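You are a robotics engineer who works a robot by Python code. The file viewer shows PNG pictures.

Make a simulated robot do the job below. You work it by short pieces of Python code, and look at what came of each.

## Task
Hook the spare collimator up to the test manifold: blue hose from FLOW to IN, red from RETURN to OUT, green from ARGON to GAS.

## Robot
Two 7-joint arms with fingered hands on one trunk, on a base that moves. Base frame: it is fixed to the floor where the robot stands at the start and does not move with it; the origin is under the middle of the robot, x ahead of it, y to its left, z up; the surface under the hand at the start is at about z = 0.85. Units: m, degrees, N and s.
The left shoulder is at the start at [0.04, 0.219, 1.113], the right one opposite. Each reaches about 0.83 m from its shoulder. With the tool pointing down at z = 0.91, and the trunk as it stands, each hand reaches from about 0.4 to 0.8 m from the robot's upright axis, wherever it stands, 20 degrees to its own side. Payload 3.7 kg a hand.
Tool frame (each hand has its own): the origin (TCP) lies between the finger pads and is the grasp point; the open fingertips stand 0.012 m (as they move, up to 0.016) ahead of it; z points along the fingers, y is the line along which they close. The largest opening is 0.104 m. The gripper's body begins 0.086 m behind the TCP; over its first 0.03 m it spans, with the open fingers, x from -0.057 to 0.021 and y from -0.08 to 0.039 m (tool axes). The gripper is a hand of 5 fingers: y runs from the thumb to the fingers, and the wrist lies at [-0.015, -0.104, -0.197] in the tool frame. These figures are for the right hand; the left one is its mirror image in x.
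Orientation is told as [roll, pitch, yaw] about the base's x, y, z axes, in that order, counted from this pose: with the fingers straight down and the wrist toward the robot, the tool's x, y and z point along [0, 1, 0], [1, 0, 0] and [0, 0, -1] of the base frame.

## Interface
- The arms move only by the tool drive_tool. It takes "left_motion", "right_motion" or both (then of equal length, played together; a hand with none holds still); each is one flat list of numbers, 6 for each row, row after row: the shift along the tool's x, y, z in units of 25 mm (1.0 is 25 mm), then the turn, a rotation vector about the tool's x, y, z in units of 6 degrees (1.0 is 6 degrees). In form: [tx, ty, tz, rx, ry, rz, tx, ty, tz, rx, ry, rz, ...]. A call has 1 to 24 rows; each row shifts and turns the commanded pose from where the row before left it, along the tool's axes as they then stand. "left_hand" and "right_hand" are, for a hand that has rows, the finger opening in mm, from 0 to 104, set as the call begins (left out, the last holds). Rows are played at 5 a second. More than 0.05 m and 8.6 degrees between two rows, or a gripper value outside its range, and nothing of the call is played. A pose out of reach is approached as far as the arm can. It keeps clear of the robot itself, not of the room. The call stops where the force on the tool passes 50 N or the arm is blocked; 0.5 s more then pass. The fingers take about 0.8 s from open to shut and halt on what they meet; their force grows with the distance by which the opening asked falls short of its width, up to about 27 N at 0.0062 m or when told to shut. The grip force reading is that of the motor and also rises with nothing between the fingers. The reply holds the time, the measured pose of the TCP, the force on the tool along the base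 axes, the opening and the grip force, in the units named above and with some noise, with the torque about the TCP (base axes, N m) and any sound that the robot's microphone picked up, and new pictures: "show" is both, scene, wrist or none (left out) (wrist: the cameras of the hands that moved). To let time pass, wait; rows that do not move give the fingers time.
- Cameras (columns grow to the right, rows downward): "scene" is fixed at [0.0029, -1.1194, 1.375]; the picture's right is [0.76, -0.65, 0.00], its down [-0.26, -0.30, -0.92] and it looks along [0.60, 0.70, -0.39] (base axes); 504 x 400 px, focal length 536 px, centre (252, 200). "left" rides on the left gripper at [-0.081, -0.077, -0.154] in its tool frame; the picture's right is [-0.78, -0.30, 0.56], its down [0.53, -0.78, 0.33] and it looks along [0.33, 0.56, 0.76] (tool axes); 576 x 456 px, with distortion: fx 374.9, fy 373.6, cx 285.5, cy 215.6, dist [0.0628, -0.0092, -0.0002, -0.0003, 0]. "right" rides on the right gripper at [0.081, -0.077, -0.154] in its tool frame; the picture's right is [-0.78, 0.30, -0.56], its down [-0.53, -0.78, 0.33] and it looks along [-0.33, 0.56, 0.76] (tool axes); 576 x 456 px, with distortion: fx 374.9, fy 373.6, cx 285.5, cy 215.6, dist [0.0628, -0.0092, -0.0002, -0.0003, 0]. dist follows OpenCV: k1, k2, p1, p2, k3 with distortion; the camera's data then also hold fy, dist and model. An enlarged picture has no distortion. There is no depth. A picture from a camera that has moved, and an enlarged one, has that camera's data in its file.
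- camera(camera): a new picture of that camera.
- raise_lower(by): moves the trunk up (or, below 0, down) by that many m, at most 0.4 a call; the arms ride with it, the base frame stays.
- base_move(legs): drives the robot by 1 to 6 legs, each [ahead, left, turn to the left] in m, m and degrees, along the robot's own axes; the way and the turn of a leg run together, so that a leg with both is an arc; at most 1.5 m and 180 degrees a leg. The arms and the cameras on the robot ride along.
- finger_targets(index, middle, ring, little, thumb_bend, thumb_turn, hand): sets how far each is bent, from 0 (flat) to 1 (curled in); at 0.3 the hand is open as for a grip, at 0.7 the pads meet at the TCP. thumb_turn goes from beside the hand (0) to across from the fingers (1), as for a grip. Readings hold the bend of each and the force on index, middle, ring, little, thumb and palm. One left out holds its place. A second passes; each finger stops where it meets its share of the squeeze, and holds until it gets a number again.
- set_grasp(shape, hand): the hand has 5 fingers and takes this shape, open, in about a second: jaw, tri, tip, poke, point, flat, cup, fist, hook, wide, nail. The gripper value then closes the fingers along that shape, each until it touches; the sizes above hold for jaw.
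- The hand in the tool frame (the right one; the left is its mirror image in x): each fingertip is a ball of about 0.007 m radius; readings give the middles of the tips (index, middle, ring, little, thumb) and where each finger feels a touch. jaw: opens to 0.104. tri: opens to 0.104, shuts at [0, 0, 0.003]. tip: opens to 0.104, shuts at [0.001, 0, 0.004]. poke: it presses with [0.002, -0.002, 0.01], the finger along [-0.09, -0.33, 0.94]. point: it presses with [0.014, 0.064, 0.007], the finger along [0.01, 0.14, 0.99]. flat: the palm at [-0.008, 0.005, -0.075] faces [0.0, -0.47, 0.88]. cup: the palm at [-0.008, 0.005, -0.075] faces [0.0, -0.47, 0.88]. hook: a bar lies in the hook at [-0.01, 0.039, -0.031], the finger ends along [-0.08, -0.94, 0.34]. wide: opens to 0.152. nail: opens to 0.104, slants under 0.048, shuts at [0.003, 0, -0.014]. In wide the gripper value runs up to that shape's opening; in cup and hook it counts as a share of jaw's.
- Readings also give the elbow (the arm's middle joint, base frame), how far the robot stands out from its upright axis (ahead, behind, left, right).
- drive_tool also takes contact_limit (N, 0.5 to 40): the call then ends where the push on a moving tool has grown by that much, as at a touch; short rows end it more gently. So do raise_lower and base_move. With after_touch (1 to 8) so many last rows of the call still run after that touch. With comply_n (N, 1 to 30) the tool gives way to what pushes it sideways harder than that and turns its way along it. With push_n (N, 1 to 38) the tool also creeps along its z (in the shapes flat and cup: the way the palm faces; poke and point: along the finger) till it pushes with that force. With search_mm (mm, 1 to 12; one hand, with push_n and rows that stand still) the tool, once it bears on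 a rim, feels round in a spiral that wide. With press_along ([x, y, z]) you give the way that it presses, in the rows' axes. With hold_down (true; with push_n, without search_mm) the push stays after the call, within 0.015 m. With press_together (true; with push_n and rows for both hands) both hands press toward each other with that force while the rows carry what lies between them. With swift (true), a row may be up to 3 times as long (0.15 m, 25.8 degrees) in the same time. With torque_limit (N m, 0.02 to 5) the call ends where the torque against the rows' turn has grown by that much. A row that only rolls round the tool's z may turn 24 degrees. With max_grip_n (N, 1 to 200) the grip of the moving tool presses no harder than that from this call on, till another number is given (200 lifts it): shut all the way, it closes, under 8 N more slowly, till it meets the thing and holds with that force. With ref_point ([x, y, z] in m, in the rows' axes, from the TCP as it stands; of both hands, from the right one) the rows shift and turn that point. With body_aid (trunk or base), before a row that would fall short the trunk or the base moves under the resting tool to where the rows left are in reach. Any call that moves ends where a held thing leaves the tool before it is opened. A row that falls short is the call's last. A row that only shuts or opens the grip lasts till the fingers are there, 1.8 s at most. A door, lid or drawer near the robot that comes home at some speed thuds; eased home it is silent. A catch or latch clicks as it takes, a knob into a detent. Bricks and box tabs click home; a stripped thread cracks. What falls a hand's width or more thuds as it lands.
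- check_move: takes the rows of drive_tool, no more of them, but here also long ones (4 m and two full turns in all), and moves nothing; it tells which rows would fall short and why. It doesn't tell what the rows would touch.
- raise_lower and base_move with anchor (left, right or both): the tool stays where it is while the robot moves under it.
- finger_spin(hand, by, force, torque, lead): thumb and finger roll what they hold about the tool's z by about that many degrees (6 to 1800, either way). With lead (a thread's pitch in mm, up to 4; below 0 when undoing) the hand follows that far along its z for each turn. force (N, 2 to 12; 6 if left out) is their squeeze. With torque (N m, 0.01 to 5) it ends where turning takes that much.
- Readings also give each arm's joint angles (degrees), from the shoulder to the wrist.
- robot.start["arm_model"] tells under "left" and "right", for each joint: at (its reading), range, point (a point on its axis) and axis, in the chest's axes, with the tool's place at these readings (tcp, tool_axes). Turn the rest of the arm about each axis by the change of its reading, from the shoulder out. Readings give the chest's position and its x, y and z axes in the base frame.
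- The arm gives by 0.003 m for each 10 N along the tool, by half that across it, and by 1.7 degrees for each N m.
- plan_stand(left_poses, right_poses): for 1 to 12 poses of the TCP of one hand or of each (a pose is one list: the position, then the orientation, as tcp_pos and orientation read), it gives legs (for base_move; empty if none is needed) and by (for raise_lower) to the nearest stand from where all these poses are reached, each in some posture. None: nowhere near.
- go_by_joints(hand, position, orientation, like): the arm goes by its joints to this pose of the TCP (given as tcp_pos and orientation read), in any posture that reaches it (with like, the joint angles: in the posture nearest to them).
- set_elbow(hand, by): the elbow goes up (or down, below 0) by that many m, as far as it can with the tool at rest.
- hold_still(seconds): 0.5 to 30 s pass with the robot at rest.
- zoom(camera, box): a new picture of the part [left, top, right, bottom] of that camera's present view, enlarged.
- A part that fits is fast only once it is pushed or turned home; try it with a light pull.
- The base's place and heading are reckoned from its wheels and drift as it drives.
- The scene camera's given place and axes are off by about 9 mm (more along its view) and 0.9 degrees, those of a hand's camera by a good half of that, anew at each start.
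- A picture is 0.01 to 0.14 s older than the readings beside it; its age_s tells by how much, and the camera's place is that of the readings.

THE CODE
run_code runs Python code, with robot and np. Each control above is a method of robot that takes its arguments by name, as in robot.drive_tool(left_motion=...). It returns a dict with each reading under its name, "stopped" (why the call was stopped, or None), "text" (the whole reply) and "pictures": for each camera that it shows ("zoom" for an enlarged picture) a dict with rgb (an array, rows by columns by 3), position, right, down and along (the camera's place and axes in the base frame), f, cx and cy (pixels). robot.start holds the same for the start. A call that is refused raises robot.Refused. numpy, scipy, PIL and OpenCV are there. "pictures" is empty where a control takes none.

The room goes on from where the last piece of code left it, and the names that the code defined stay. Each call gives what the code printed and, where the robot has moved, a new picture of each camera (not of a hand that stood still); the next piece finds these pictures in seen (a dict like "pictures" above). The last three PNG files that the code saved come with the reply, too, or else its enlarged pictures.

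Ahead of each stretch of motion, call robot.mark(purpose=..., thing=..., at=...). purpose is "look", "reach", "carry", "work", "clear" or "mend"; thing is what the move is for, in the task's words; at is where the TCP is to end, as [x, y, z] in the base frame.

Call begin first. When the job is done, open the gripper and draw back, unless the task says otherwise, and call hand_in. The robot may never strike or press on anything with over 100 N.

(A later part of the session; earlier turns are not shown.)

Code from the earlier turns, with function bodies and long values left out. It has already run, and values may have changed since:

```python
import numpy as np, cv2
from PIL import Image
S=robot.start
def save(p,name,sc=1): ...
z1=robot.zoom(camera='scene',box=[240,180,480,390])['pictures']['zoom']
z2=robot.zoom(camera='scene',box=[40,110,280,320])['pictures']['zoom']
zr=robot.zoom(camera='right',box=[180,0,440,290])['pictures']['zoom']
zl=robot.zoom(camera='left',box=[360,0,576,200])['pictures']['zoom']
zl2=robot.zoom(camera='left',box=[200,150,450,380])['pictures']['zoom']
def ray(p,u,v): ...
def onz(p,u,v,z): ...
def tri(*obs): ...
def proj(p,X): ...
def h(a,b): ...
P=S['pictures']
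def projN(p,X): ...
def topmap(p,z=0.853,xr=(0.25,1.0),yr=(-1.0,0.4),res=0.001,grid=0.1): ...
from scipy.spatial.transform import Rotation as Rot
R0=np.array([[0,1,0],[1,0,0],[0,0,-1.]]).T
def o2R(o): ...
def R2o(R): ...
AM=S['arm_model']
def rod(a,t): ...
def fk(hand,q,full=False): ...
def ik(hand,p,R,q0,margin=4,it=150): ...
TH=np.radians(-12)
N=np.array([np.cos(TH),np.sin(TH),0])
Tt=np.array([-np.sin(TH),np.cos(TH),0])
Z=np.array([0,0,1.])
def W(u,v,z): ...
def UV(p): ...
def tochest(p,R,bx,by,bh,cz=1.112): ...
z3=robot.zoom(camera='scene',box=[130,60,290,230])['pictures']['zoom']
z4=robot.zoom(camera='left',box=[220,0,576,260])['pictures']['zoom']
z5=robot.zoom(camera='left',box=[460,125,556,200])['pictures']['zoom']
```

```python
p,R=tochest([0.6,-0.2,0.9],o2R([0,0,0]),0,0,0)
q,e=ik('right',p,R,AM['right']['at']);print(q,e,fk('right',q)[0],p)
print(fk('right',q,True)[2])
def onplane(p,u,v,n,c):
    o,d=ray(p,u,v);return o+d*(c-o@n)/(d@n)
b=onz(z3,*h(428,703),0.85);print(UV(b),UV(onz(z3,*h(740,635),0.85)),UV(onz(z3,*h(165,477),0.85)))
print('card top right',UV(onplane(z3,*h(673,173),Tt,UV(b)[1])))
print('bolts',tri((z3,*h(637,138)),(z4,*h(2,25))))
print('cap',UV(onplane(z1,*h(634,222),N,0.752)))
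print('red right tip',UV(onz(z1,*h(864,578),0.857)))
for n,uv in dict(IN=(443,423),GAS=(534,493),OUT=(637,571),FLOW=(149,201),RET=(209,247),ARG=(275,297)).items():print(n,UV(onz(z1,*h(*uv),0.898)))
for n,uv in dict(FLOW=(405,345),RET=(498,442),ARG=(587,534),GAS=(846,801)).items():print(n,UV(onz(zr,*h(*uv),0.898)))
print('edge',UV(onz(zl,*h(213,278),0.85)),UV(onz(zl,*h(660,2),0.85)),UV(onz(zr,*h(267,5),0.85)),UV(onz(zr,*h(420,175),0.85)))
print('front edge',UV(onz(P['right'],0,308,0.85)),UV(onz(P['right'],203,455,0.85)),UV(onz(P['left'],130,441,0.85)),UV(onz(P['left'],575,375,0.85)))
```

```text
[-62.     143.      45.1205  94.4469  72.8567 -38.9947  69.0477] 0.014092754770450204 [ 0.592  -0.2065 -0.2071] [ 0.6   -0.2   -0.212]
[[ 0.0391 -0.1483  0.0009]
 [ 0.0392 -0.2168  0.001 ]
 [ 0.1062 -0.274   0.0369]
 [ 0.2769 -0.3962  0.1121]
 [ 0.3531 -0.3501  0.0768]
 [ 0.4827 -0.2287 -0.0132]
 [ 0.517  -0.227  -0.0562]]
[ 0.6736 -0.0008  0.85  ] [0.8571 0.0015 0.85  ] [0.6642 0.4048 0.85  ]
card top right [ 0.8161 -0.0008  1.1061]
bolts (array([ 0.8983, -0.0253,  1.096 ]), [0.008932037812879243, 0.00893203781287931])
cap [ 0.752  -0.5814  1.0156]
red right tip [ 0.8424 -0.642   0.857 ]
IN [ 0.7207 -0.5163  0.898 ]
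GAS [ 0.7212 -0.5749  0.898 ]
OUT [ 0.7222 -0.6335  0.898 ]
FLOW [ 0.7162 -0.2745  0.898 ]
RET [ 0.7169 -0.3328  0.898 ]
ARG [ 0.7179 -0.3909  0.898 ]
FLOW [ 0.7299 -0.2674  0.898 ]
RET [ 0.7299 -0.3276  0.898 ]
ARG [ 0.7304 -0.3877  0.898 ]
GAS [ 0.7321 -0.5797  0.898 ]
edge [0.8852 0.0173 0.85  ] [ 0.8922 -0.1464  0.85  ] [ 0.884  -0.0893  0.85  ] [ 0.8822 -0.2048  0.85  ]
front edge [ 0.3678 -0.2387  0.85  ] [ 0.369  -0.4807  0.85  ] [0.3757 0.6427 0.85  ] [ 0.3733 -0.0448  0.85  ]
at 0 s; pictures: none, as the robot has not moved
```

```python
SEEDS=[[100,30,-70,80,90,-80,60],[70,40,-40,80,70,-70,30],[50,20,-10,80,40,-40,0],[120,50,-90,70,90,-80,60]]
def ikm(hand,p,R,seeds=SEEDS):
    best=None
    for s in seeds:
        q,e=ik(hand,p,R,s,it=60)
        if best is None or e<best[1]:best=(q,e)
        if e<1e-3:break
    return best
for yaw,z in ((-90,0.9),(-60,0.9),(0,0.86),(45,0.86),(-120,0.9)):
  print('yaw',yaw,'rows: ahead; cols: lateral', np.arange(0.3,-0.85,-0.1).round(1))
  for x in (0.4,0.45,0.5,0.55,0.6,0.65,0.7,0.75):
    s=''
    for y in np.arange(0.3,-0.85,-0.1):
        p,R=tochest([x,y,z],o2R([0,0,yaw]),0,0,0)
        q,e=ikm('right',p,R)
        s+=' %5s'%('%d'%q[5] if e<1e-3 else '.')
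    print('%.2f'%x,s)
```

```text
yaw -90 rows: ahead; cols: lateral [ 0.3  0.2  0.1 -0.  -0.1 -0.2 -0.3 -0.4 -0.5 -0.6 -0.7 -0.8]
0.40      .     .     .   -90   -84     .  -110  -110  -104   -94   -82   -68
0.45      .     .     .  -111  -110  -110  -110  -111  -103   -92   -80     .
0.50      .     .     .  -111  -111  -110  -110  -108  -100   -90   -77     .
0.55      .     .     .  -111  -111  -111  -110  -104   -96   -86     .     .
0.60      .     .     .     .  -110  -109  -105   -99   -91     .     .     .
0.65      .     .     .     .     .  -100   -98   -92     .     .     .     .
0.70      .     .     .     .     .     .     .     .     .     .     .     .
0.75      .     .     .     .     .     .     .     .     .     .     .     .
yaw -60 rows: ahead; cols: lateral [ 0.3  0.2  0.1 -0.  -0.1 -0.2 -0.3 -0.4 -0.5 -0.6 -0.7 -0.8]
0.40      .     .  -110  -110  -110  -110  -109   -98   -86   -73   -63   -54
0.45      .     .  -110  -110  -110  -110  -105   -96   -85   -74   -63   -53
0.50      .     .     .  -110  -110  -107  -102   -93   -84   -73   -62     .
0.55      .     .     .  -106  -105  -103   -98   -90   -81   -71   -59     .
0.60      .     .     .  -100  -100   -98   -93   -86   -77   -67     .     .
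0.65      .     .     .     .   -94   -92   -88   -81   -72     .     .     .
0.70      .     .     .     .     .   -83   -80   -72     .     .     .     .
0.75      .     .     .     .     .     .     .     .     .     .     .     .
yaw 0 rows: ahead; cols: lateral [ 0.3  0.2  0.1 -0.  -0.1 -0.2 -0.3 -0.4 -0.5 -0.6 -0.7 -0.8]
0.40      .   -88   -91   -92   -88   -77   -61   -47   -40   -41   -51     .
0.45      .   -83   -86   -86   -82   -73   -61   -49   -43   -44   -55     .
0.50      .   -77   -80   -80   -77   -69   -60   -50   -45   -47     .     .
0.55      .     .   -75   -75   -72   -66   -58   -51   -48   -51     .     .
0.60      .     .   -69   -69   -67   -62   -56   -51   -50   -56     .     .
0.65      .     .   -62   -64   -62   -59   -54   -51   -51     .     .     .
0.70      .     .     .   -57   -57   -55   -52   -50     .     .     .     .
0.75      .     .     .     .     .   -49     .     .     .     .     .     .
yaw 45 rows: ahead; cols: lateral [ 0.3  0.2  0.1 -0.  -0.1 -0.2 -0.3 -0.4 -0.5 -0.6 -0.7 -0.8]
0.40      .   -63   -65   -64   -58   -50   -46   -49   -58   -73     .     .
0.45      .   -59   -61   -60   -56   -51   -49   -53   -62   -79     .     .
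0.50      .   -55   -57   -57   -55   -52   -53   -58   -68     .     .     .
0.55      .   -52   -54   -54   -54   -54   -56   -62   -73     .     .     .
0.60      .     .   -52   -53   -54   -56   -59   -67     .     .     .     .
0.65      .     .   -51   -53   -55   -58   -63   -73     .     .     .     .
0.70      .     .     .     .   -57   -61     .     .     .     .     .     .
0.75      .     .     .     .     .     .     .     .     .     .     .     .
yaw -120 rows: ahead; cols: lateral [ 0.3  0.2  0.1 -0.  -0.1 -0.2 -0.3 -0.4 -0.5 -0.6 -0.7 -0.8]
0.40      .     .     .     .     .     .     .  -110  -110  -108   -97     .
0.45      .     .     .     .     .     .  -104  -110  -110  -105   -93     .
0.50      .     .     .  -111  -102  -107  -110  -110  -110  -101     .     .
0.55      .     .     .     .  -111  -111  -111  -110  -106     .     .     .
0.60      .     .     .     .     .  -111  -110  -106     .     .     .     .
0.65      .     .     .     .     .     .     .     .     .     .     .     .
0.70      .     .     .     .     .     .     .     .     .     .     .     .
0.75      .     .     .     .     .     .     .     .     .     .     .     .
at 0 s; pictures: none, as the robot has not moved
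```

```python
z6=robot.zoom(camera='scene',box=[0,170,200,400])['pictures']['zoom']
z7=robot.zoom(camera='left',box=[376,320,576,456])['pictures']['zoom']
z8=robot.zoom(camera='right',box=[0,290,260,456])['pictures']['zoom']
def saveg(p,name,sc=2,g=0.6):
    a=(255*(p['rgb']/255.)**g).astype('u1');Image.fromarray(a).resize((a.shape[1]*sc,a.shape[0]*sc),Image.LANCZOS).save(name)
saveg(z6,'z1.png');saveg(z7,'z2.png');saveg(z8,'z3.png')
for z in (0,0.2,0.3,0.4): print(z,onz(P['left'],550,450,z))
print(UV(onz(P['scene'],76,377,0)),UV(onz(P['scene'],15,395,0)),UV(onz(P['scene'],40,298,0)))
```

```text
0 [0.2367 0.0207 0.    ]
0.2 [0.2533 0.001  0.2   ]
0.3 [ 0.2616 -0.0089  0.3   ]
0.4 [ 0.2699 -0.0187  0.4   ]
[0.4123 0.5818 0.    ] [0.2041 0.5918 0.    ] [0.3787 1.19   0.    ]
at 0 s; pictures: z1.png, z2.png, z3.png
```

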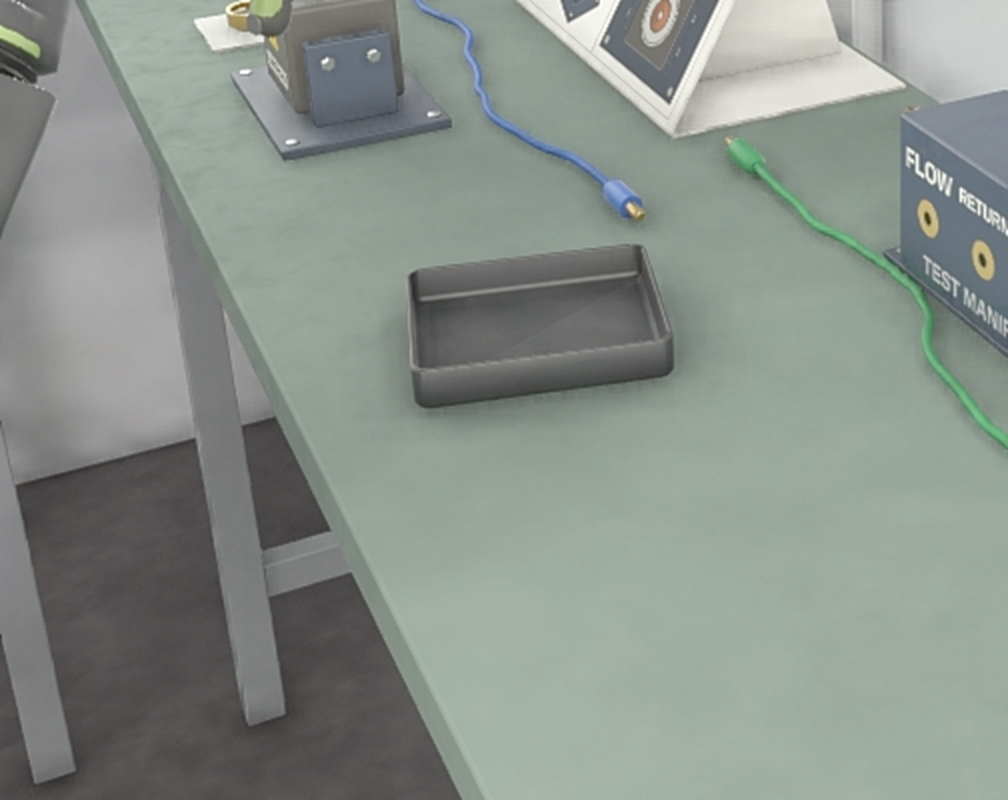

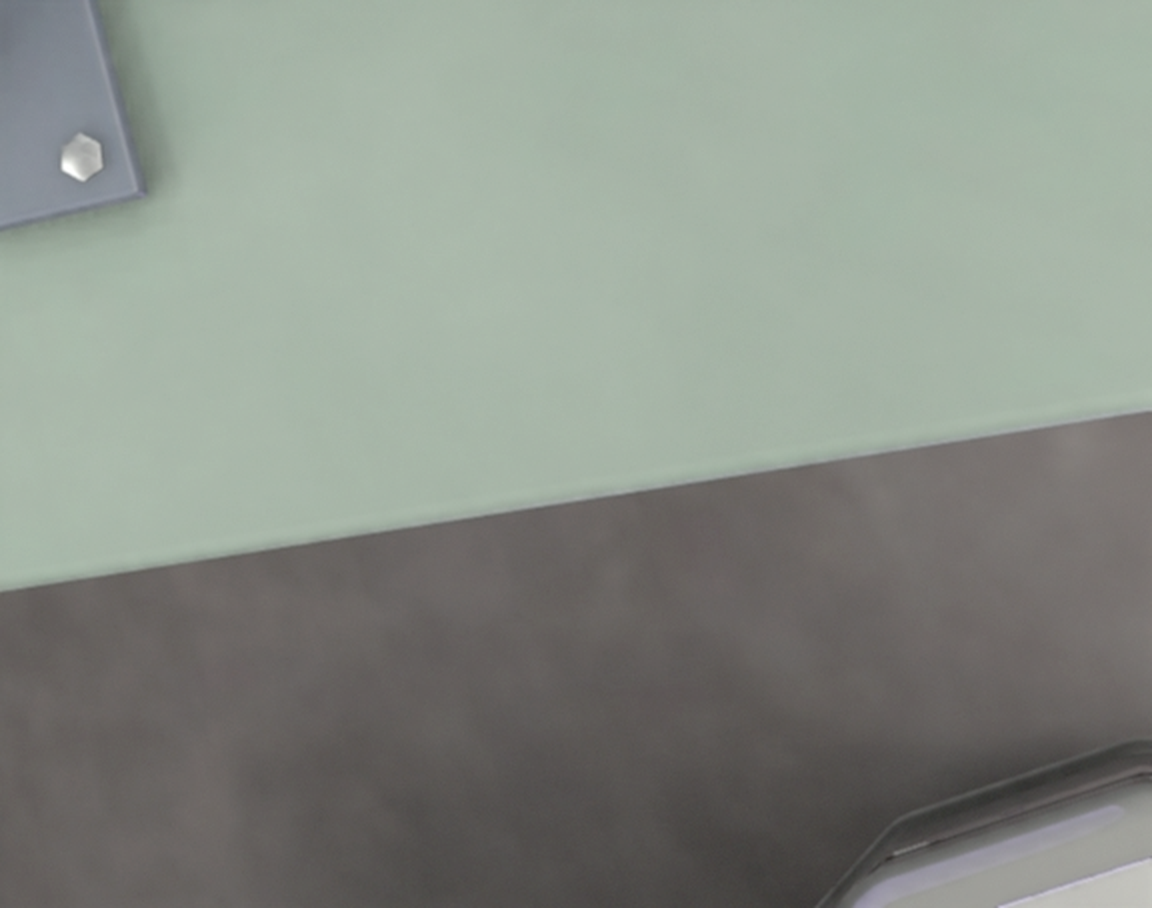

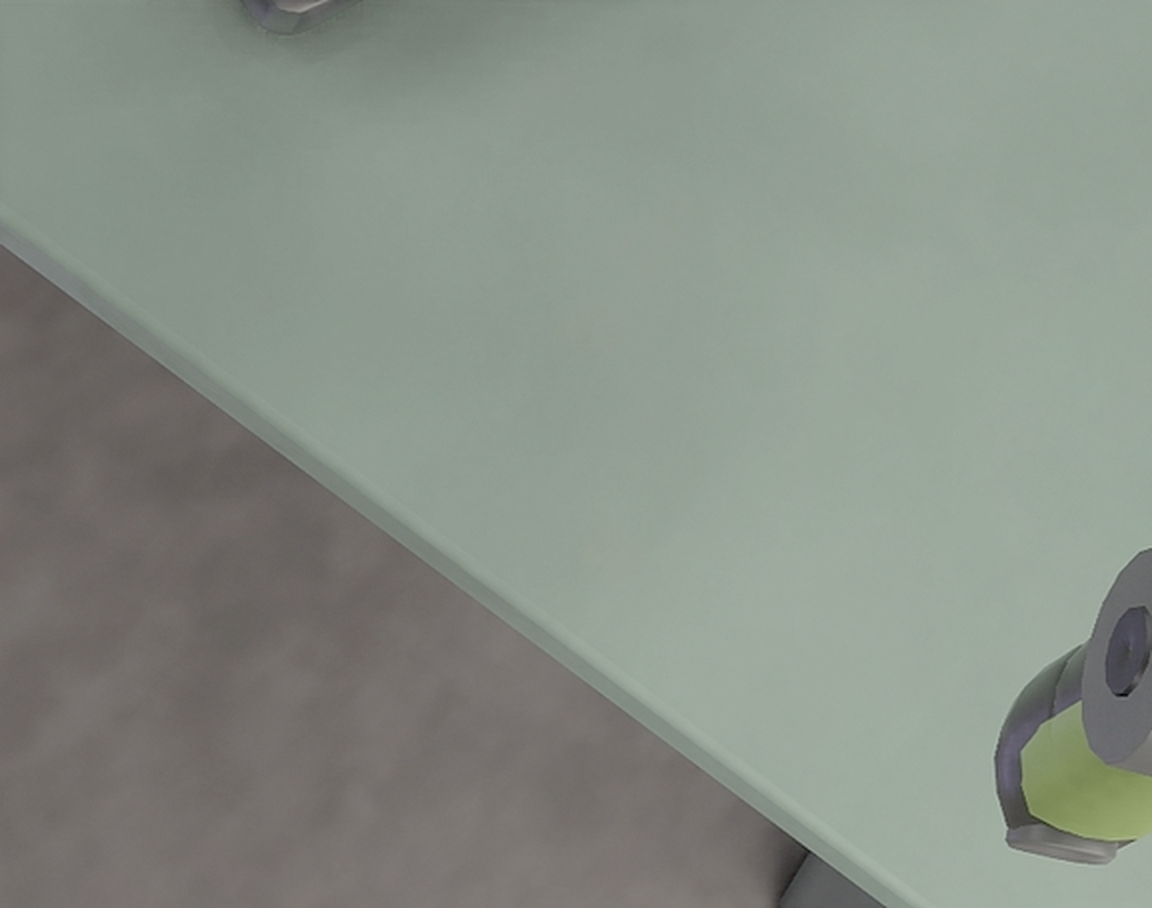

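```python
for z in (0,0.2,0.4,0.6,0.8): print(z,UV(onz(z8,*h(782,895),z)),UV(onz(z8,*h(810,850),z)))
for z in (0.05,0.2,0.3):print(onz(z7,*h(893,820),z),onz(z7,*h(1130,740),z),onz(z7,*h(820,905),z))
print(UV(onz(z2,*h(305,183),0.858)),UV(onz(z2,*h(325,207),0.858)))
print(UV(onz(z1,*h(555,676),0.857)),UV(onz(z1,*h(527,653),0.857)),UV(onz(z1,*h(470,605),0.857)))
# laser head
print('nozzle',tri((z2,*h(247,80)),(zl2,*h(290,508))))
print('plate',UV(onz(zl2,*h(780,394),0.856)),UV(onz(zl2,*h(866,727),0.856)))
for uv in [(0,152),(122,117),(181,198),(66,255)]:print('tray',UV(onz(P['right'],*uv,0.875)))
print('copper',UV(onplane(z1,*h(463,215),N,0.82)),UV(onplane(z1,*h(463,215),N,0.81)))
```

```text
0 [ 0.4174 -0.7892  0.    ] [ 0.447  -0.7896  0.    ]
0.2 [ 0.403  -0.7108  0.2   ] [ 0.428  -0.7111  0.2   ]
0.4 [ 0.3886 -0.6323  0.4   ] [ 0.409  -0.6326  0.4   ]
0.6 [ 0.3742 -0.5539  0.6   ] [ 0.3899 -0.5541  0.6   ]
0.8 [ 0.3598 -0.4755  0.8   ] [ 0.3709 -0.4756  0.8   ]
[0.258  0.0466 0.05  ] [ 0.2577 -0.056   0.05  ] [0.2379 0.0928 0.05  ]
[0.2685 0.0283 0.2   ] [ 0.2683 -0.0625  0.2   ] [0.2507 0.0692 0.2   ]
[0.2755 0.0161 0.3   ] [ 0.2753 -0.0669  0.3   ] [0.2592 0.0534 0.3   ]
[0.5874 0.4552 0.858 ] [0.5859 0.3911 0.858 ]
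[ 0.6912 -0.6284  0.857 ] [ 0.6906 -0.6127  0.857 ] [ 0.6897 -0.5786  0.857 ]
nozzle (array([0.5438, 0.1062, 1.0144]), [0.0064311391824154645, 0.0064311391824155555])
plate [0.5625 0.1123 0.856 ] [0.4443 0.1131 0.856 ]
tray [ 0.4651 -0.1349  0.875 ]
tray [ 0.5855 -0.1675  0.875 ]
tray [ 0.5585 -0.2794  0.875 ]
tray [ 0.4291 -0.2432  0.875 ]
copper [ 0.82   -0.4005  0.9209] [ 0.81   -0.4124  0.9287]
at 0 s; pictures: none, as the robot has not moved
```

```python
def handR(hand,psi,lean=0,roll=0,pitch=0):
    """psi: pin heading in the bench frame (0 = into the sockets, 90 = left)"""
    a=np.radians(psi);p=np.cos(a)*N+np.sin(a)*Tt;d=-Z
    b=np.radians(pitch);p,d=np.cos(b)*p-np.sin(b)*d,np.cos(b)*d+np.sin(b)*p
    s=1 if hand=='right' else -1
    y=np.cross(d,s*p);r=np.radians(roll)
    y,d=np.cos(r)*y+np.sin(r)*d,np.cos(r)*d-np.sin(r)*y
    l=np.radians(lean)
    return np.stack([s*(np.cos(l)*p-np.sin(l)*d),y,np.sin(l)*p+np.cos(l)*d],1)
def test(hand,uvz,R,st,cz=1.112):
    b=W(st[0],st[1],0)
    p,Rc=tochest(W(*uvz),R,b[0],b[1],st[2]-12,cz)
    q,e=ikm(hand,p,Rc)
    return ('%s'%q.round().astype(int) if e<1e-3 else '-- %.3f'%e)
for st in [(0.13,-0.36,0),(0.13,-0.42,0),(0.13,-0.48,0),(0.12,-0.36,-15),(0.12,-0.42,-15),(0.14,-0.45,-8)]:
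    print(st,'pick',test('left',(0.62,-0.07,0.86),handR('left',-90,6),st))
    for roll in (0,15,25,35):
        print('   roll',roll,test('left',(0.71,-0.52,0.9),handR('left',0,6,roll),st),test('left',(0.62,-0.52,0.92),handR('left',0,6,roll),st))
```

```text
(0.13, -0.36, 0) pick [ 75  70 -83 114  57 -56  55]
   roll 0 -- 0.087 -- 0.062
   roll 15 -- 0.055 -- 0.028
   roll 25 -- 0.035 -- 0.003
   roll 35 -- 0.015 [ 90 -12 -85  61  83 -95 165]
(0.13, -0.42, 0) pick [ 73  76 -81 109  65 -51  42]
   roll 0 -- 0.053 -- 0.025
   roll 15 -- 0.023 [  93  -15  -90   56   80 -110  161]
   roll 25 -- 0.004 [  92   -7  -87   66   82 -103  165]
   roll 35 [ 89 -11 -85  41  80 -91 145] [ 90   0 -85  74  83 -96 167]
(0.13, -0.48, 0) pick [ 72  81 -80 102  74 -47  28]
   roll 0 -- 0.020 [ 102  -16 -109   58   93 -111  160]
   roll 15 [  91  -15  -92   35   74 -103  140] [  93   -3  -90   71   81 -111  164]
   roll 25 [ 90  -6 -88  48  77 -98 145] [  92    4  -87   78   83 -104  166]
   roll 35 [ 88   2 -85  56  81 -92 147] [ 90  11 -85  85  84 -96 167]
(0.12, -0.36, -15) pick [ 73  94 -86 122  56 -51  59]
   roll 0 -- 0.034 -- 0.008
   roll 15 -- 0.006 [ 103   -8 -109   57  102 -101  168]
   roll 25 [ 90  -8 -87  35  77 -99 150] [ 114   -4 -124   68  120  -80  168]
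   roll 35 [ 88   2 -84  50  80 -93 155] [ 118    1 -129   77  125  -65  168]
(0.12, -0.42, -15) pick [ 73 100 -87 116  66 -44  45]
   roll 0 -- 0.004 [ 103   -7 -113   59  100 -111  167]
   roll 15 [  90   -1  -90   44   75 -107  151] [ 116   -2 -127   74  118  -86  168]
   roll 25 [  89    7  -87   56   78 -101  156] [ 121    3 -131   82  122  -73  168]
   roll 35 [ 87  15 -84  65  80 -94 158] [ 123    9 -132   89  123  -61  168]
(0.14, -0.45, -8) pick [ 72  94 -84 113  69 -44  38]
   roll 0 -- 0.003 [ 103  -10 -111   64   99 -111  167]
   roll 15 [  91   -4  -91   49   75 -107  151] [ 116   -4 -124   77  116  -86  168]
   roll 25 [  89    4  -87   59   78 -101  155] [ 120    1 -126   84  119  -73  168]
   roll 35 [ 88  11 -85  67  81 -94 157] [ 121    8 -127   91  119  -63  168]
at 0 s; pictures: none, as the robot has not moved
```

```python
def margin(hand,q):
    rg=np.array(AM[hand]['range']);return np.minimum(q-rg[:,0],rg[:,1]-q).min()
def bestq(hand,p,R,seeds=SEEDS+[[90,10,-85,60,80,-95,150]]):
    q,e=ikm(hand,p,R,seeds[::-1])
    if e>1e-3:return None,-1
    best=(q,margin(hand,q))
    for m in (8,12,16,20,26):
        q2,e=ik(hand,p,R,best[0],margin=m,it=40)
        if e>1e-3:break
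        best=(q2,margin(hand,q2))
    return best
for cz in (1.112,1.21):
 for roll in (0,15,25):
  print('cz',cz,'roll',roll,'lat',np.arange(-0.05,-0.7,-0.1).round(2))
  for x in (0.48,0.53,0.58,0.62):
    s=''
    for y in np.arange(-0.05,-0.7,-0.1):
        p,R=tochest(W(x,y,0.9),handR('right',0,8,roll),0,0,-12,cz)
        q,m=bestq('right',p,R)
        s+=' %4d'%m
    print('   %.2f'%x,s)
```

```text
cz 1.112 roll 0 lat [-0.05 -0.15 -0.25 -0.35 -0.45 -0.55 -0.65]
   0.48    -1    4   12   20   20   26   36
   0.53    12   12   20   20   26   28   39
   0.58    12   20   20   20   26   31   30
   0.62     8   20   20   26   26   36   -1
cz 1.112 roll 15 lat [-0.05 -0.15 -0.25 -0.35 -0.45 -0.55 -0.65]
   0.48     4    8   20   26   26   28   36
   0.53    12   16   26   26   26   30   36
   0.58    20   26   26   26   26   33   -1
   0.62    20   26   26   26   29   17   -1
cz 1.112 roll 25 lat [-0.05 -0.15 -0.25 -0.35 -0.45 -0.55 -0.65]
   0.48     4   12   20   26   26   29   33
   0.53    13   20   26   26   26   30   -1
   0.58    20   26   26   26   28   32   -1
   0.62    26   26   26   26   30   -1   -1
cz 1.21 roll 0 lat [-0.05 -0.15 -0.25 -0.35 -0.45 -0.55 -0.65]
   0.48    -1    5   12   20   26   36   45
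   0.53    12   12   16   26   28   38   46
   0.58    13   20   26   26   32   42   16
   0.62    -1   20   26   28   36   30   -1
cz 1.21 roll 15 lat [-0.05 -0.15 -0.25 -0.35 -0.45 -0.55 -0.65]
   0.48     4    8   18   27   34   42   50
   0.53    12   16   23   29   35   43   30
   0.58    21   22   26   31   37   41   -1
   0.62    20   26   28   33   39   -1   -1
cz 1.21 roll 25 lat [-0.05 -0.15 -0.25 -0.35 -0.45 -0.55 -0.65]
   0.48     8   12   23   34   39   44   38
   0.53    16   20   30   34   39   43   -1
   0.58    23   28   31   35   39   28   -1
   0.62    27   30   33   36   36   -1   -1
at 0 s; pictures: none, as the robot has not moved
```

```python
def pose(uvz,R):return [float(a) for a in (*W(*uvz),*R2o(R))]
def ps(**k):
    r=robot.plan_stand(**k);l=r.get('legs')
    return r['text'].replace('\n',' '),(UV([l[0][0],l[0][1],0]) if l else None)
red=pose((0.855,-0.067,0.862),handR('right',90,10,-10))
print(ps(right_poses=[red]))
socks=[pose((0.71,v,0.9),handR('right',0,8,0)) for v in (-0.268,-0.64)]
print(ps(right_poses=socks))
print(ps(right_poses=socks+[red]))
print(ps(left_poses=[pose((0.62,-0.07,0.862),handR('left',-90,8)),pose((0.71,-0.52,0.9),handR('left',0,8,25))]))
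print(ps(left_poses=[pose((0.62,-0.07,0.862),handR('left',-90,8)),pose((0.71,-0.52,0.9),handR('left',0,8,0))]))
print(ps(right_poses=[pose((0.59,0.42,0.862),handR('right',90,8))]))
print(ps(right_poses=[pose((0.86,-0.2,0.9),handR('right',0,0,0))]))
```

```text
('legs: [[0.15, 0.0, 0.0]] by: -0.1', array([0.1467, 0.0312, 0.    ]))
('legs: [[0.15, -0.15, 0.0]] by: 0.0', array([ 0.1779, -0.1155,  0.    ]))
('legs: [[0.225, -0.075, 0.0]] by: 0.0', array([ 0.2357, -0.0266,  0.    ]))
('legs: [[0.225, -0.525, 0.0]] by: 0.0', array([ 0.3292, -0.4667,  0.    ]))
('legs: [[0.225, -0.525, 0.0], [0.0, 0.0, -15.0]] by: 0.0', array([ 0.3292, -0.4667,  0.    ]))
('legs: [[0.225, 0.15, 0.0]] by: 0.0', array([0.1889, 0.1935, 0.    ]))
('legs: [[0.3, 0.0, 0.0]] by: 0.0', array([0.2934, 0.0624, 0.    ]))
at 0 s; pictures: scene
```

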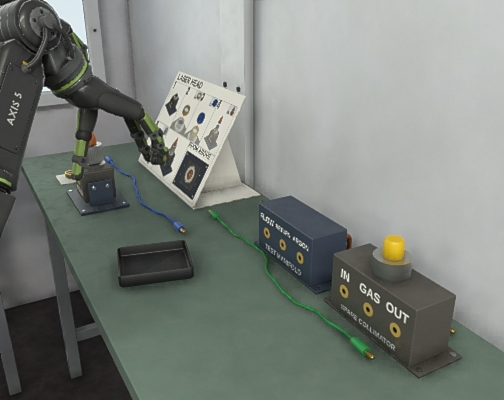

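```python
from scipy.spatial.transform import Slerp
from scipy.interpolate import PchipInterpolator
last=S
def cur(hand,r=None):
    r=r or last
    return np.array(r[hand+'_tcp_pos'],float),o2R(r[hand+'_orientation'])
def torows(p,R,poses):
    out=[]
    for p2,R2 in poses:
        out+=list(R.T@(p2-p)/0.025)+list(np.degrees(Rot.from_matrix(R.T@R2).as_rotvec())/6)
        p,R=p2,R2
    return [float(a) for a in out]
def as_now(p,R,st,dz=0):
    """a bench pose as it would lie for the robot where it stands now, were it at stand st"""
    b=W(st[0],st[1],0);Rb=Rot.from_euler('z',st[2]-12,degrees=True).as_matrix()
    x,y,hd=last['robot x, y, heading'];Rn=Rot.from_euler('z',hd,degrees=True).as_matrix()
    return Rn@Rb.T@(p-b)+[x,y,-dz],Rn@Rb.T@R
def chk(hand,wps,st=None,dz=0):
    ps_=[as_now(p,R,st,dz) if st else (p,R) for p,R in wps]
    r=robot.check_move(**{hand+'_motion':torows(*cur(hand),ps_)})
    return r['text'].replace('\n',' | ')
for st in [(0.12,-0.42,-15),(0.14,-0.45,-10),(0.14,-0.5,0),(0.14,-0.40,-20)]:
  for roll in (15,28):
    w=[(W(0.62,-0.07,0.95),handR('left',-90,8)),(W(0.62,-0.07,0.862),handR('left',-90,8)),(W(0.62,-0.1,0.93),handR('left',-90,8)),(W(0.61,-0.35,0.95),handR('left',-50,8,roll/2)),(W(0.63,-0.52,0.91),handR('left',0,8,roll)),(W(0.712,-0.52,0.9),handR('left',0,8,roll))]
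    print(st,roll,chk('left',w,st))
```

```text
(0.12, -0.42, -15) 15 every row is in reach | left fingertips at the last pose, as now bent (base frame): [[0.589, 0.112, 0.885], [0.573, 0.108, 0.882], [0.556, 0.104, 0.883], [0.538, 0.101, 0.9], [0.612, 0.001, 0.915]]
(0.12, -0.42, -15) 28 every row is in reach | left fingertips at the last pose, as now bent (base frame): [[0.59, 0.107, 0.873], [0.574, 0.102, 0.869], [0.557, 0.099, 0.87], [0.539, 0.099, 0.887], [0.611, 0.005, 0.928]]
(0.14, -0.45, -10) 15 every row is in reach | left fingertips at the last pose, as now bent (base frame): [[0.571, 0.086, 0.885], [0.555, 0.083, 0.881], [0.538, 0.082, 0.883], [0.52, 0.08, 0.9], [0.585, -0.026, 0.915]]
(0.14, -0.45, -10) 28 every row is in reach | left fingertips at the last pose, as now bent (base frame): [[0.572, 0.081, 0.873], [0.556, 0.077, 0.869], [0.539, 0.076, 0.87], [0.52, 0.078, 0.886], [0.584, -0.022, 0.928]]
(0.14, -0.5, 0) 15 every row is in reach | left fingertips at the last pose, as now bent (base frame): [[0.578, 0.035, 0.885], [0.561, 0.035, 0.881], [0.544, 0.037, 0.883], [0.526, 0.038, 0.9], [0.572, -0.078, 0.915]]
(0.14, -0.5, 0) 28 every row is in reach | left fingertips at the last pose, as now bent (base frame): [[0.578, 0.03, 0.873], [0.561, 0.029, 0.869], [0.544, 0.031, 0.87], [0.526, 0.036, 0.886], [0.572, -0.073, 0.928]]
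(0.14, -0.4, -20) 15 every row is in reach | left fingertips at the last pose, as now bent (base frame): [[0.565, 0.137, 0.885], [0.549, 0.131, 0.882], [0.532, 0.127, 0.883], [0.515, 0.122, 0.9], [0.598, 0.029, 0.915]]
(0.14, -0.4, -20) 28 every row is in reach | left fingertips at the last pose, as now bent (base frame): [[0.567, 0.132, 0.873], [0.551, 0.126, 0.869], [0.534, 0.121, 0.87], [0.516, 0.12, 0.887], [0.596, 0.033, 0.928]]
at 0 s; pictures: scene
```

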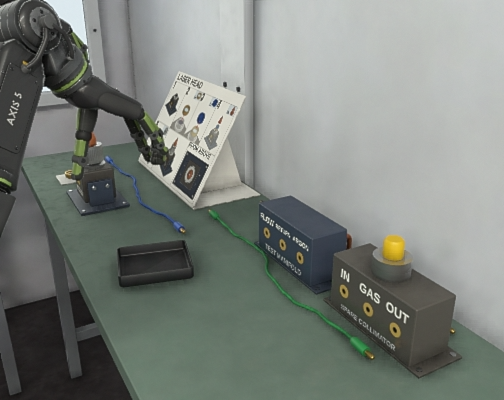

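```python
from scipy.interpolate import CubicSpline
def path(p0,R0_,wps,v=0.04,w=7.5,ease=2,n=None):
    ps_=[p0]+[np.array(a) for a,b in wps];Rs=[R0_]+[b for a,b in wps]
    s=[0]
    for i in range(len(wps)):
        s.append(s[-1]+max(np.linalg.norm(ps_[i+1]-ps_[i])/v,np.degrees(Rot.from_matrix(Rs[i].T@Rs[i+1]).magnitude())/w,0.05))
    f=PchipInterpolator(s,np.array(ps_)) if len(s)>2 else (lambda t:ps_[0]+np.outer(t,ps_[1]-ps_[0])/s[-1])
    sl=Slerp(s,Rot.from_matrix(np.array(Rs)))
    m=n or max(2,int(np.ceil(s[-1]))+ease)
    while True:
        wt=np.minimum(1,np.minimum(np.arange(m)+0.8,m-np.arange(m)-0.2)/(ease+0.8))
        t=np.minimum(np.cumsum(wt)/wt.sum()*s[-1],s[-1])
        out=list(zip(f(t),sl(t).as_matrix()))
        r=np.array(torows(p0,R0_,out)).reshape(-1,6)
        if n or (np.linalg.norm(r[:,:3],axis=1).max()<1.97 and np.linalg.norm(r[:,3:],axis=1).max()<1.42):return out
        m+=1
CMD={}
def start_pose(hand):
    p,R=cur(hand)
    if hand in CMD:
        pc,Rc=CMD[hand]
        if np.linalg.norm(pc-p)<0.0025 and Rot.from_matrix(Rc.T@R).magnitude()<0.015:return pc,Rc
    return p,R
def rep(r,hands=('left','right')):
    print('t',r['time_s'],'stopped',r['stopped'])
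    for hd in hands:
        print(hd,'uvz',UV(r[hd+'_tcp_pos']),'ori',r[hd+'_orientation'],'F(uvz)',UV(r[hd+'_wrist_force']).round(1),'grip',r[hd+'_grip_width'],r[hd+'_gripper_force'],'\n   q',r[hd+'_joint angles'],'elbow',UV(r[hd+'_elbow']),'ff',r[hd+'_finger forces'])
    known=set(S.keys())
    for k in r:
        if k not in known:print('  ',k,r[k])
def go(hand,wps,grip=None,v=0.04,w=7.5,ease=2,hold=0,n=None,quiet=False,**kw):
    global last
    p,R=start_pose(hand);pl=path(p,R,wps,v,w,ease,n);pl=pl+[pl[-1]]*hold
    k=int(np.ceil(len(pl)/24));sz=int(np.ceil(len(pl)/k))
    for i in range(0,len(pl),sz):
        seg=pl[i:i+sz];a={hand+'_motion':torows(p,R,seg)}
        if grip is not None and i==0:a[hand+'_hand']=grip
        last=robot.drive_tool(**a,**kw);p,R=seg[-1];CMD[hand]=(p,R)
        if last['stopped']:CMD.pop(hand);break
    if not quiet:rep(last,(hand,));print('   rows',len(pl),'err mm',(UV(cur(hand)[0]-pl[-1][0])*1000).round(1),'deg',np.degrees(Rot.from_matrix(cur(hand)[1]@pl[-1][1].T).as_rotvec()).round(1))
    return last
def mark(purpose,thing,p):robot.mark(purpose=purpose,thing=thing,at=[float(a) for a in p])
def leg_to(st):
    x,y,hd=last['robot x, y, heading'];th=np.radians(st[2]-12-hd)
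    D=(Rot.from_euler('z',hd,degrees=True).as_matrix().T@(W(st[0],st[1],0)-[x,y,0]))[:2]
    V=np.eye(2) if abs(th)<1e-6 else np.array([[np.sin(th),-(1-np.cos(th))],[1-np.cos(th),np.sin(th)]])/th
    return [float(a) for a in np.linalg.solve(V,D)]+[float(np.degrees(th))]
tuck=(np.array([0.33,-0.28,1.03]),o2R([0,0,0]))
print(chk('right',[tuck]))
print(leg_to((0.12,-0.43,-15)))
mark('clear','right arm, drawn in for the drive to the collimator',tuck[0])
go('right',[tuck],grip=40)
print(last['stands out'])
```

```text
every row is in reach | right fingertips at the last pose, as now bent (base frame): [[0.387, -0.273, 1.029], [0.388, -0.29, 1.028], [0.388, -0.307, 1.032], [0.386, -0.322, 1.051], [0.27, -0.279, 1.03]]
[0.13149858675533777, -0.42893849589202465, -27.0]
t 2.0 stopped None
right uvz [ 0.3799 -0.2052  1.0319] ori [0.0, 0.1, 0.0] F(uvz) [0.3 0.3 0.7] grip 0.0398 0.1 
   q [11.4, 107.6, 14.4, 143.5, 89.9, -70.1, 59.6] elbow [ 0.1465 -0.4982  1.2123] ff [0.1, 0.0, 0.0, 0.0, 0.0, 0.1]
   right joints allow a turn about the tool's z of [0.0, -230.0]
   rows 7 err mm [-1.1  0.1  1.9] deg [0.  0.1 0. ]
[0.501, 0.374, 0.324, 0.597]
at 2 s; pictures: scene, right
```

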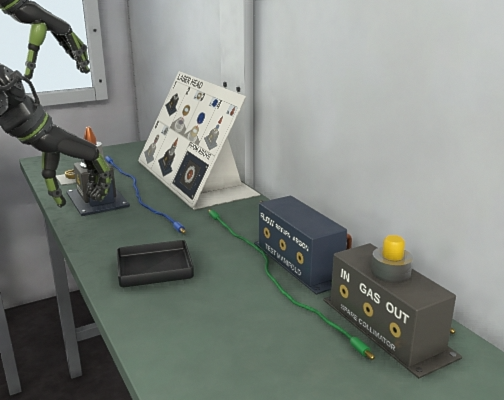

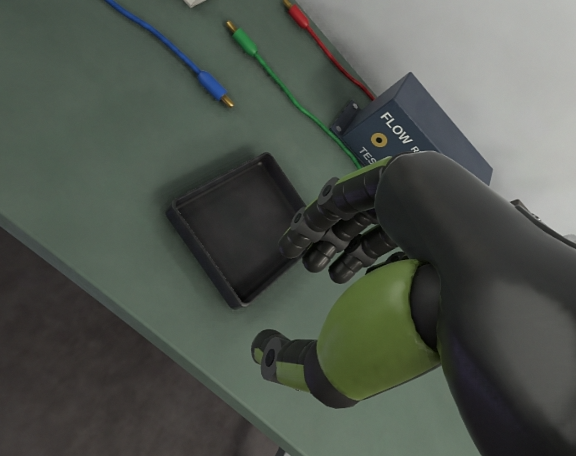

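```python
R1=seen['right'];zr2=robot.zoom(camera='right',box=[180,0,440,200])['pictures']['zoom']
save(zr2,'z1.png',2)
mark('reach','blue hose: stand from which its near plug and IN are both reached',W(0.524,-0.569,1.2))
last=robot.base_move(legs=[leg_to((0.12,-0.43,-15))]);CMD.clear()
rep(last);print(last['robot x, y, heading'],UV([*last['robot x, y, heading'][:2],0]),last['stands out'])
```

```text
t 5.4 stopped None
left uvz [ 0.5184 -0.5723  1.2026] ori [0.2, 0.1, -27.2] F(uvz) [-0.2 -0.4 -0.6] grip 0.1037 0.1 
   q [129.4, 11.7, -81.9, 88.7, 92.3, -98.7, 77.4] elbow [ 0.455  -0.2481  1.3132] ff [0.0, 0.0, 0.0, 0.1, 0.0, 0.0]
right uvz [ 0.3597 -0.7883  1.0302] ori [0.2, 0.1, -27.4] F(uvz) [-0.5 -0.5  0.2] grip 0.04 0.0 
   q [11.9, 107.1, 14.0, 143.4, 89.8, -70.4, 59.3] elbow [ 0.0147 -0.9411  1.2115] ff [0.1, 0.1, 0.0, 0.0, 0.0, 0.1]
[0.0232, -0.4476, -27.5] [ 0.1158 -0.433   0.    ] [0.502, 0.374, 0.322, 0.599]
at 5 s; pictures: scene, right, left, z1.png
```

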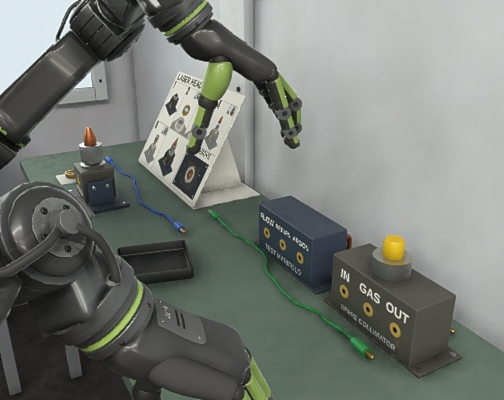

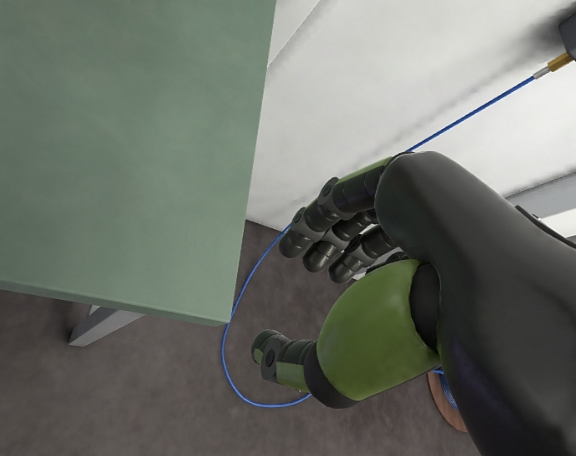

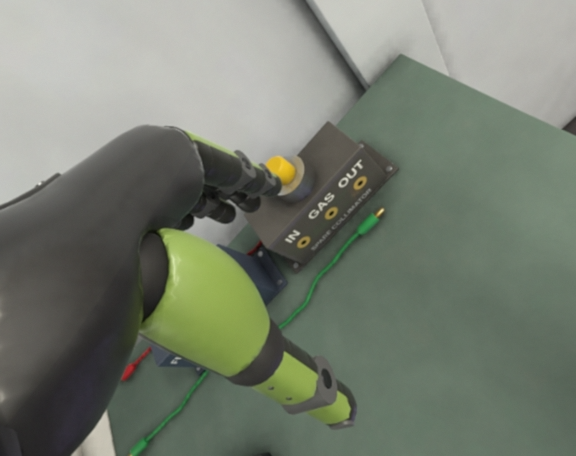

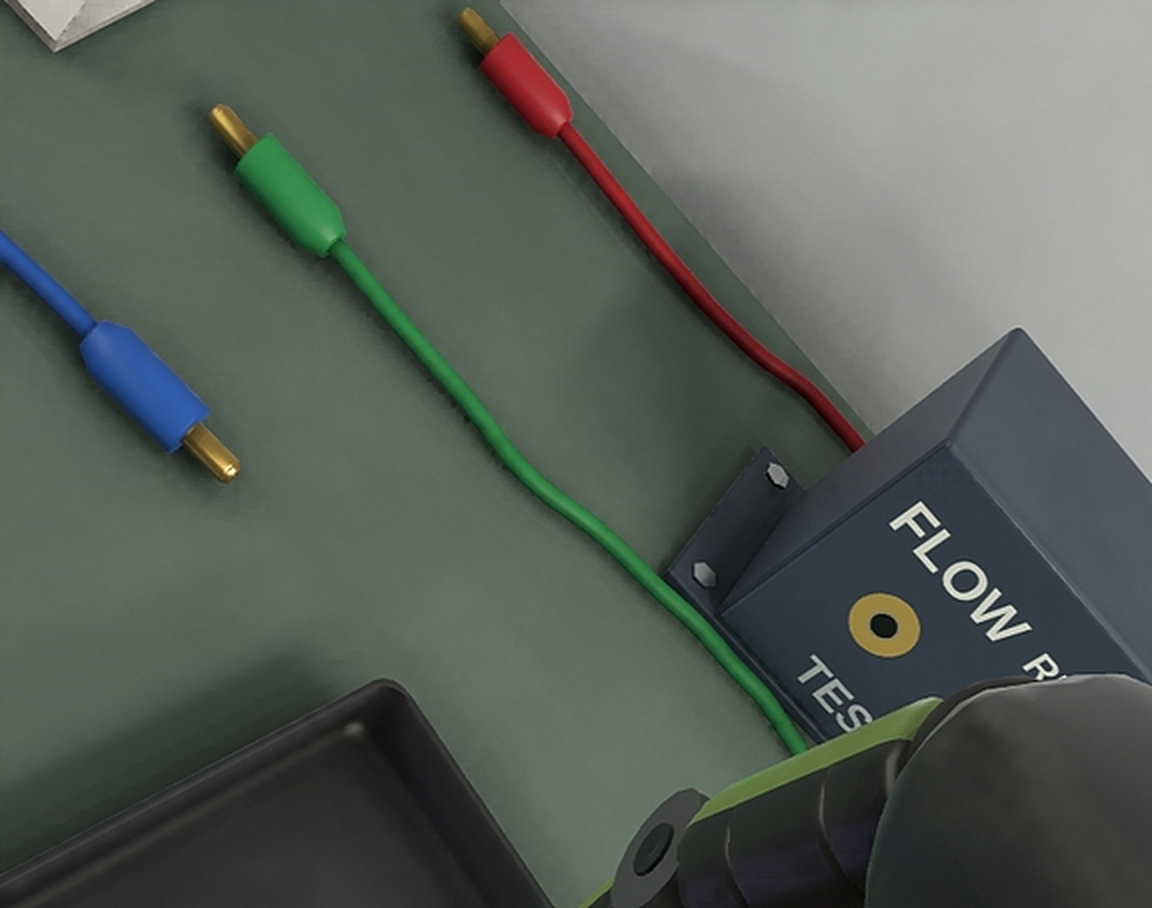

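```python
STAND=1
def tag(p,cam,stand=None,r=None):
    r=r or last;p['cam']=cam;p['stand']=STAND if stand is None else stand
    if cam!='scene':p['tcp']=cur(cam,r)
    return p
for p,c in ((z1,'scene'),(z2,'scene'),(z3,'scene'),(zr,'right'),(zl,'left'),(zl2,'left'),(z4,'left'),(z5,'left')):tag(p,c,0,S)
zr2['cam']='right';zr2['stand']=0
def shot(cam,box):
    return tag(robot.zoom(camera=cam,box=[int(b) for b in box])['pictures']['zoom'],cam)
def shot_at(cam,X,half=50):
    p=robot.camera(camera=cam)['pictures'][cam];H,Wd=p['rgb'].shape[:2]
    X=np.atleast_2d(X);uv=np.array([proj(p,x) for x in X]);lo=uv.min(0)-half;hi=uv.max(0)+half
    return shot(cam,[max(0,lo[0]),max(0,lo[1]),min(Wd,hi[0]),min(H,hi[1])])
def rings(p,amin=60):
    hsv=cv2.cvtColor(p['rgb'],cv2.COLOR_RGB2HSV)
    a=p['rgb'].astype(float);g=cv2.GaussianBlur((a[...,0]+a[...,1])/2-a[...,2],(0,0),0.8)
    g=cv2.resize(g,None,fx=3,fy=3,interpolation=cv2.INTER_CUBIC)
    m=(g>28).astype('u1');out=[]
    cs,hi=cv2.findContours(m,cv2.RETR_CCOMP,cv2.CHAIN_APPROX_NONE)
    for c,hh in zip(cs,hi[0] if hi is not None else []):
        if hh[3]==-1 and hh[2]!=-1 and cv2.contourArea(c)>amin*9:
            e=cv2.fitEllipse(c);fill=cv2.contourArea(c)/(np.pi*e[1][0]*e[1][1]/4)
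            if 0.96<fill<1.04:out.append(((e[0][0]+.5)/3-.5,(e[0][1]+.5)/3-.5,e[1][0]/3,e[1][1]/3))
    return out
SOCK={k:W(0.728,v,0.898) for k,v in dict(FLOW=-0.268,RETURN=-0.328,ARGON=-0.388,IN=-0.520,GAS=-0.580,OUT=-0.640).items()}
OBS=[]
def add_rings(p):
    for u,v,a,b in rings(p):
        d={k:np.linalg.norm(np.cross(X-ray(p,u,v)[0],ray(p,u,v)[1])) for k,X in SOCK.items()};k=min(d,key=d.get)
        if d[k]<0.02:OBS.append((p,k,u,v));print(p['cam'],k,round(u,1),round(v,1),round(a,1),round(b,1),'off %.4f'%d[k],UV(onplane(p,u,v,N,0.728)))
za=shot_at('left',[SOCK['IN'],SOCK['OUT']],30)
zb=shot_at('scene',[SOCK['IN'],SOCK['OUT']],25);zc=shot_at('scene',[SOCK['FLOW'],SOCK['ARGON']],25)
for p in (za,zb,zc,zr,zr2):add_rings(p)
save(za,'z1.png',2);save(zb,'z2.png',2)
```

```text
left IN 170.9 332.1 34.0 59.3 off 0.0064 [ 0.728  -0.5218  0.9093]
left GAS 276.0 221.4 35.3 60.7 off 0.0067 [ 0.728  -0.5805  0.9098]
left OUT 384.9 106.8 36.2 64.0 off 0.0069 [ 0.728  -0.6389  0.9101]
scene OUT 344.4 285.2 42.3 72.3 off 0.0084 [ 0.728  -0.6285  0.8924]
scene GAS 225.7 195.3 38.2 66.6 off 0.0080 [ 0.728  -0.5683  0.8914]
scene IN 120.0 115.3 34.8 62.3 off 0.0079 [ 0.728  -0.5079  0.8904]
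scene ARGON 323.6 282.0 32.8 64.9 off 0.0076 [ 0.728  -0.3767  0.8882]
scene RETURN 231.1 211.9 30.0 61.6 off 0.0081 [ 0.728  -0.3158  0.8871]
scene FLOW 146.8 148.1 27.5 58.7 off 0.0087 [ 0.728  -0.2548  0.8861]
right ARGON 293.6 266.4 16.9 23.5 off 0.0021 [ 0.728  -0.387   0.9008]
right RETURN 249.1 220.3 17.6 24.2 off 0.0019 [ 0.728  -0.3273  0.9005]
right FLOW 202.6 172.1 18.0 25.3 off 0.0016 [ 0.728  -0.2676  0.9002]
right FLOW 441.6 312.1 30.5 36.4 off 0.0017 [ 0.728  -0.2663  0.898 ]
at 5 s; pictures: z1.png, z2.png
```

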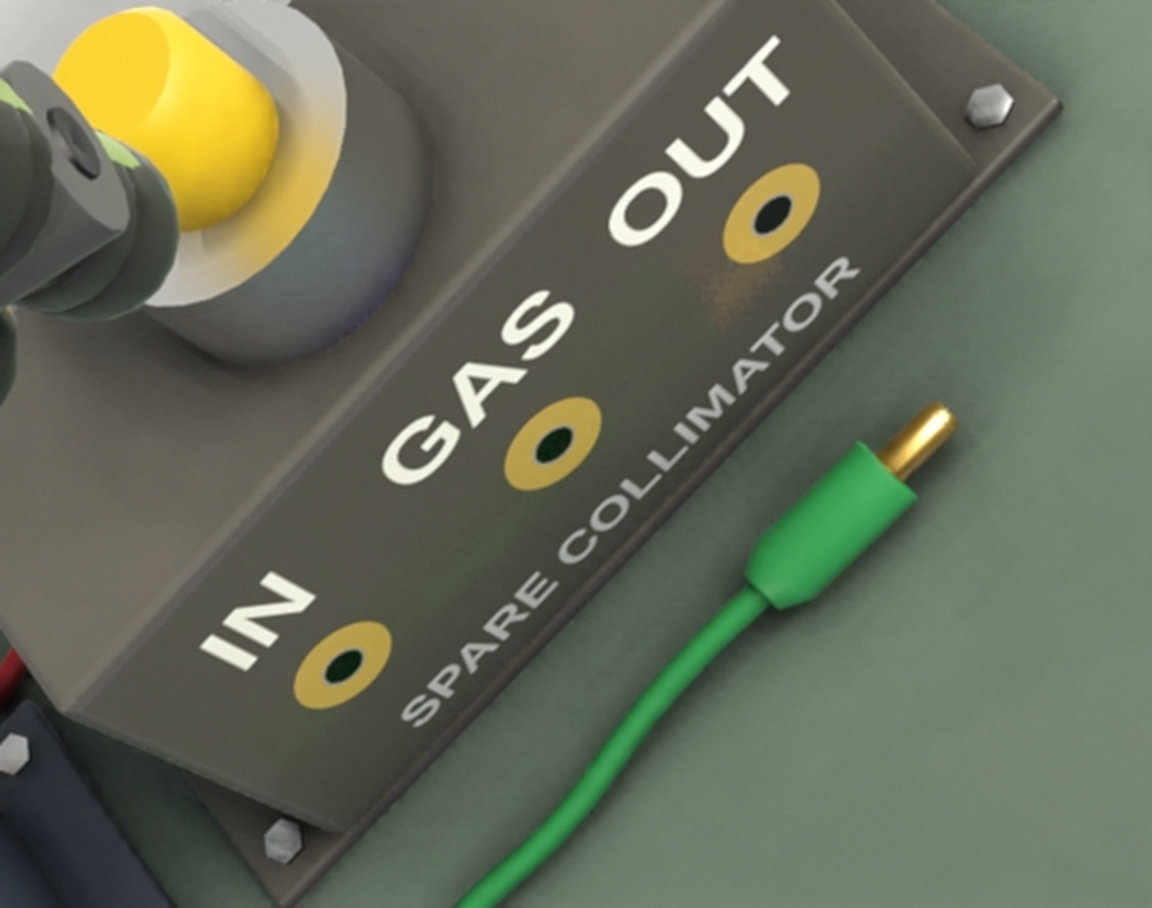

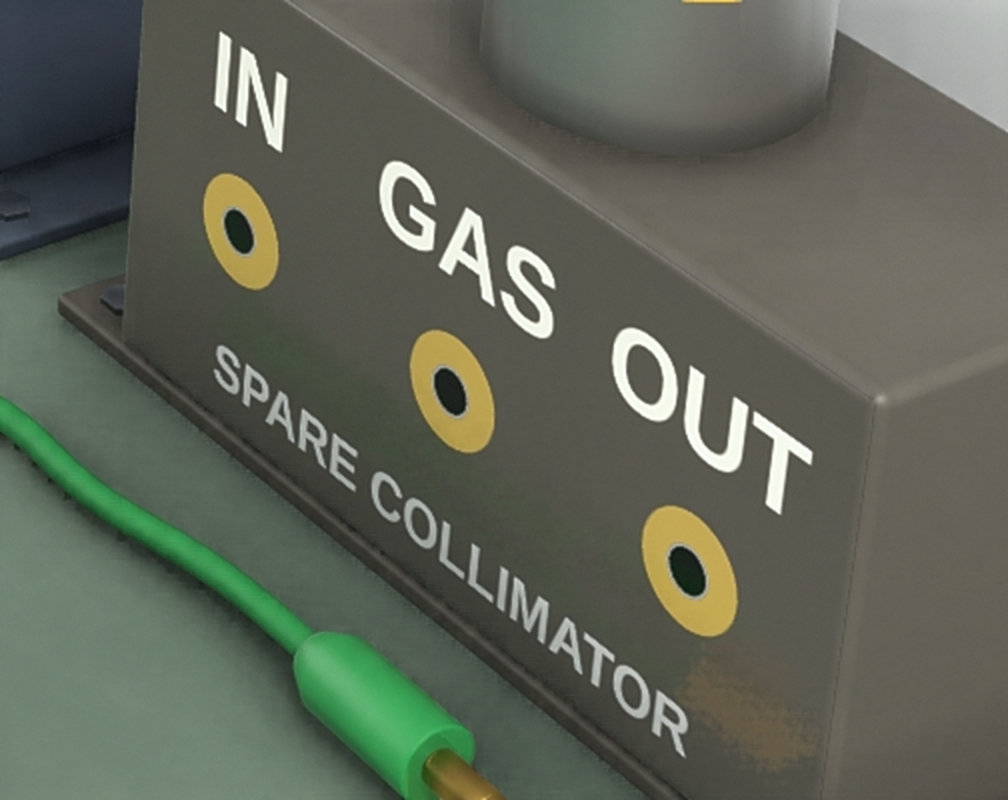

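```python
for n,uv in dict(tip=(236,476),sh=(190,428),rear=(90,332)).items():print(n,UV(onz(zr2,*h(*uv),0.858)))
w=[(W(0.605,-0.16,1.0),handR('left',-92,6)),(W(0.618,-0.072,0.925),handR('left',-90,7))]
print(chk('left',w))
mark('reach','blue hose, near plug',W(0.618,-0.072,0.862))
go('left',w,grip=38,v=0.045)
zp=shot_at('left',W(0.618,-0.075,0.858),70);save(zp,'z1.png',2)
```

```text
tip [ 0.6126 -0.1023  0.858 ]
sh [ 0.6128 -0.0857  0.858 ]
rear [ 0.6112 -0.0519  0.858 ]
every row is in reach | left fingertips at the last pose, as now bent (base frame): [[0.645, -0.215, 0.922], [0.65, -0.199, 0.919], [0.654, -0.182, 0.921], [0.655, -0.165, 0.938], [0.532, -0.185, 0.922]]
t 9.6 stopped None
left uvz [ 0.618  -0.0682  0.9234] ori [-7.0, 0.0, -12.1] F(uvz) [ 0.  -0.1 -0.3] grip 0.0379 0.1 
   q [99.4, 103.1, -96.0, 115.3, 76.5, -58.3, 33.0] elbow [0.2461 0.0879 1.0969] ff [0.1, 0.0, 0.0, 0.1, 0.1, 0.0]
   left joints allow a turn about the tool's z of [180.0, -150.0]
   rows 15 err mm [-0.   3.8 -1.6] deg [-0.   0.  -0.1]
at 10 s; pictures: scene, right, left, z1.png
```

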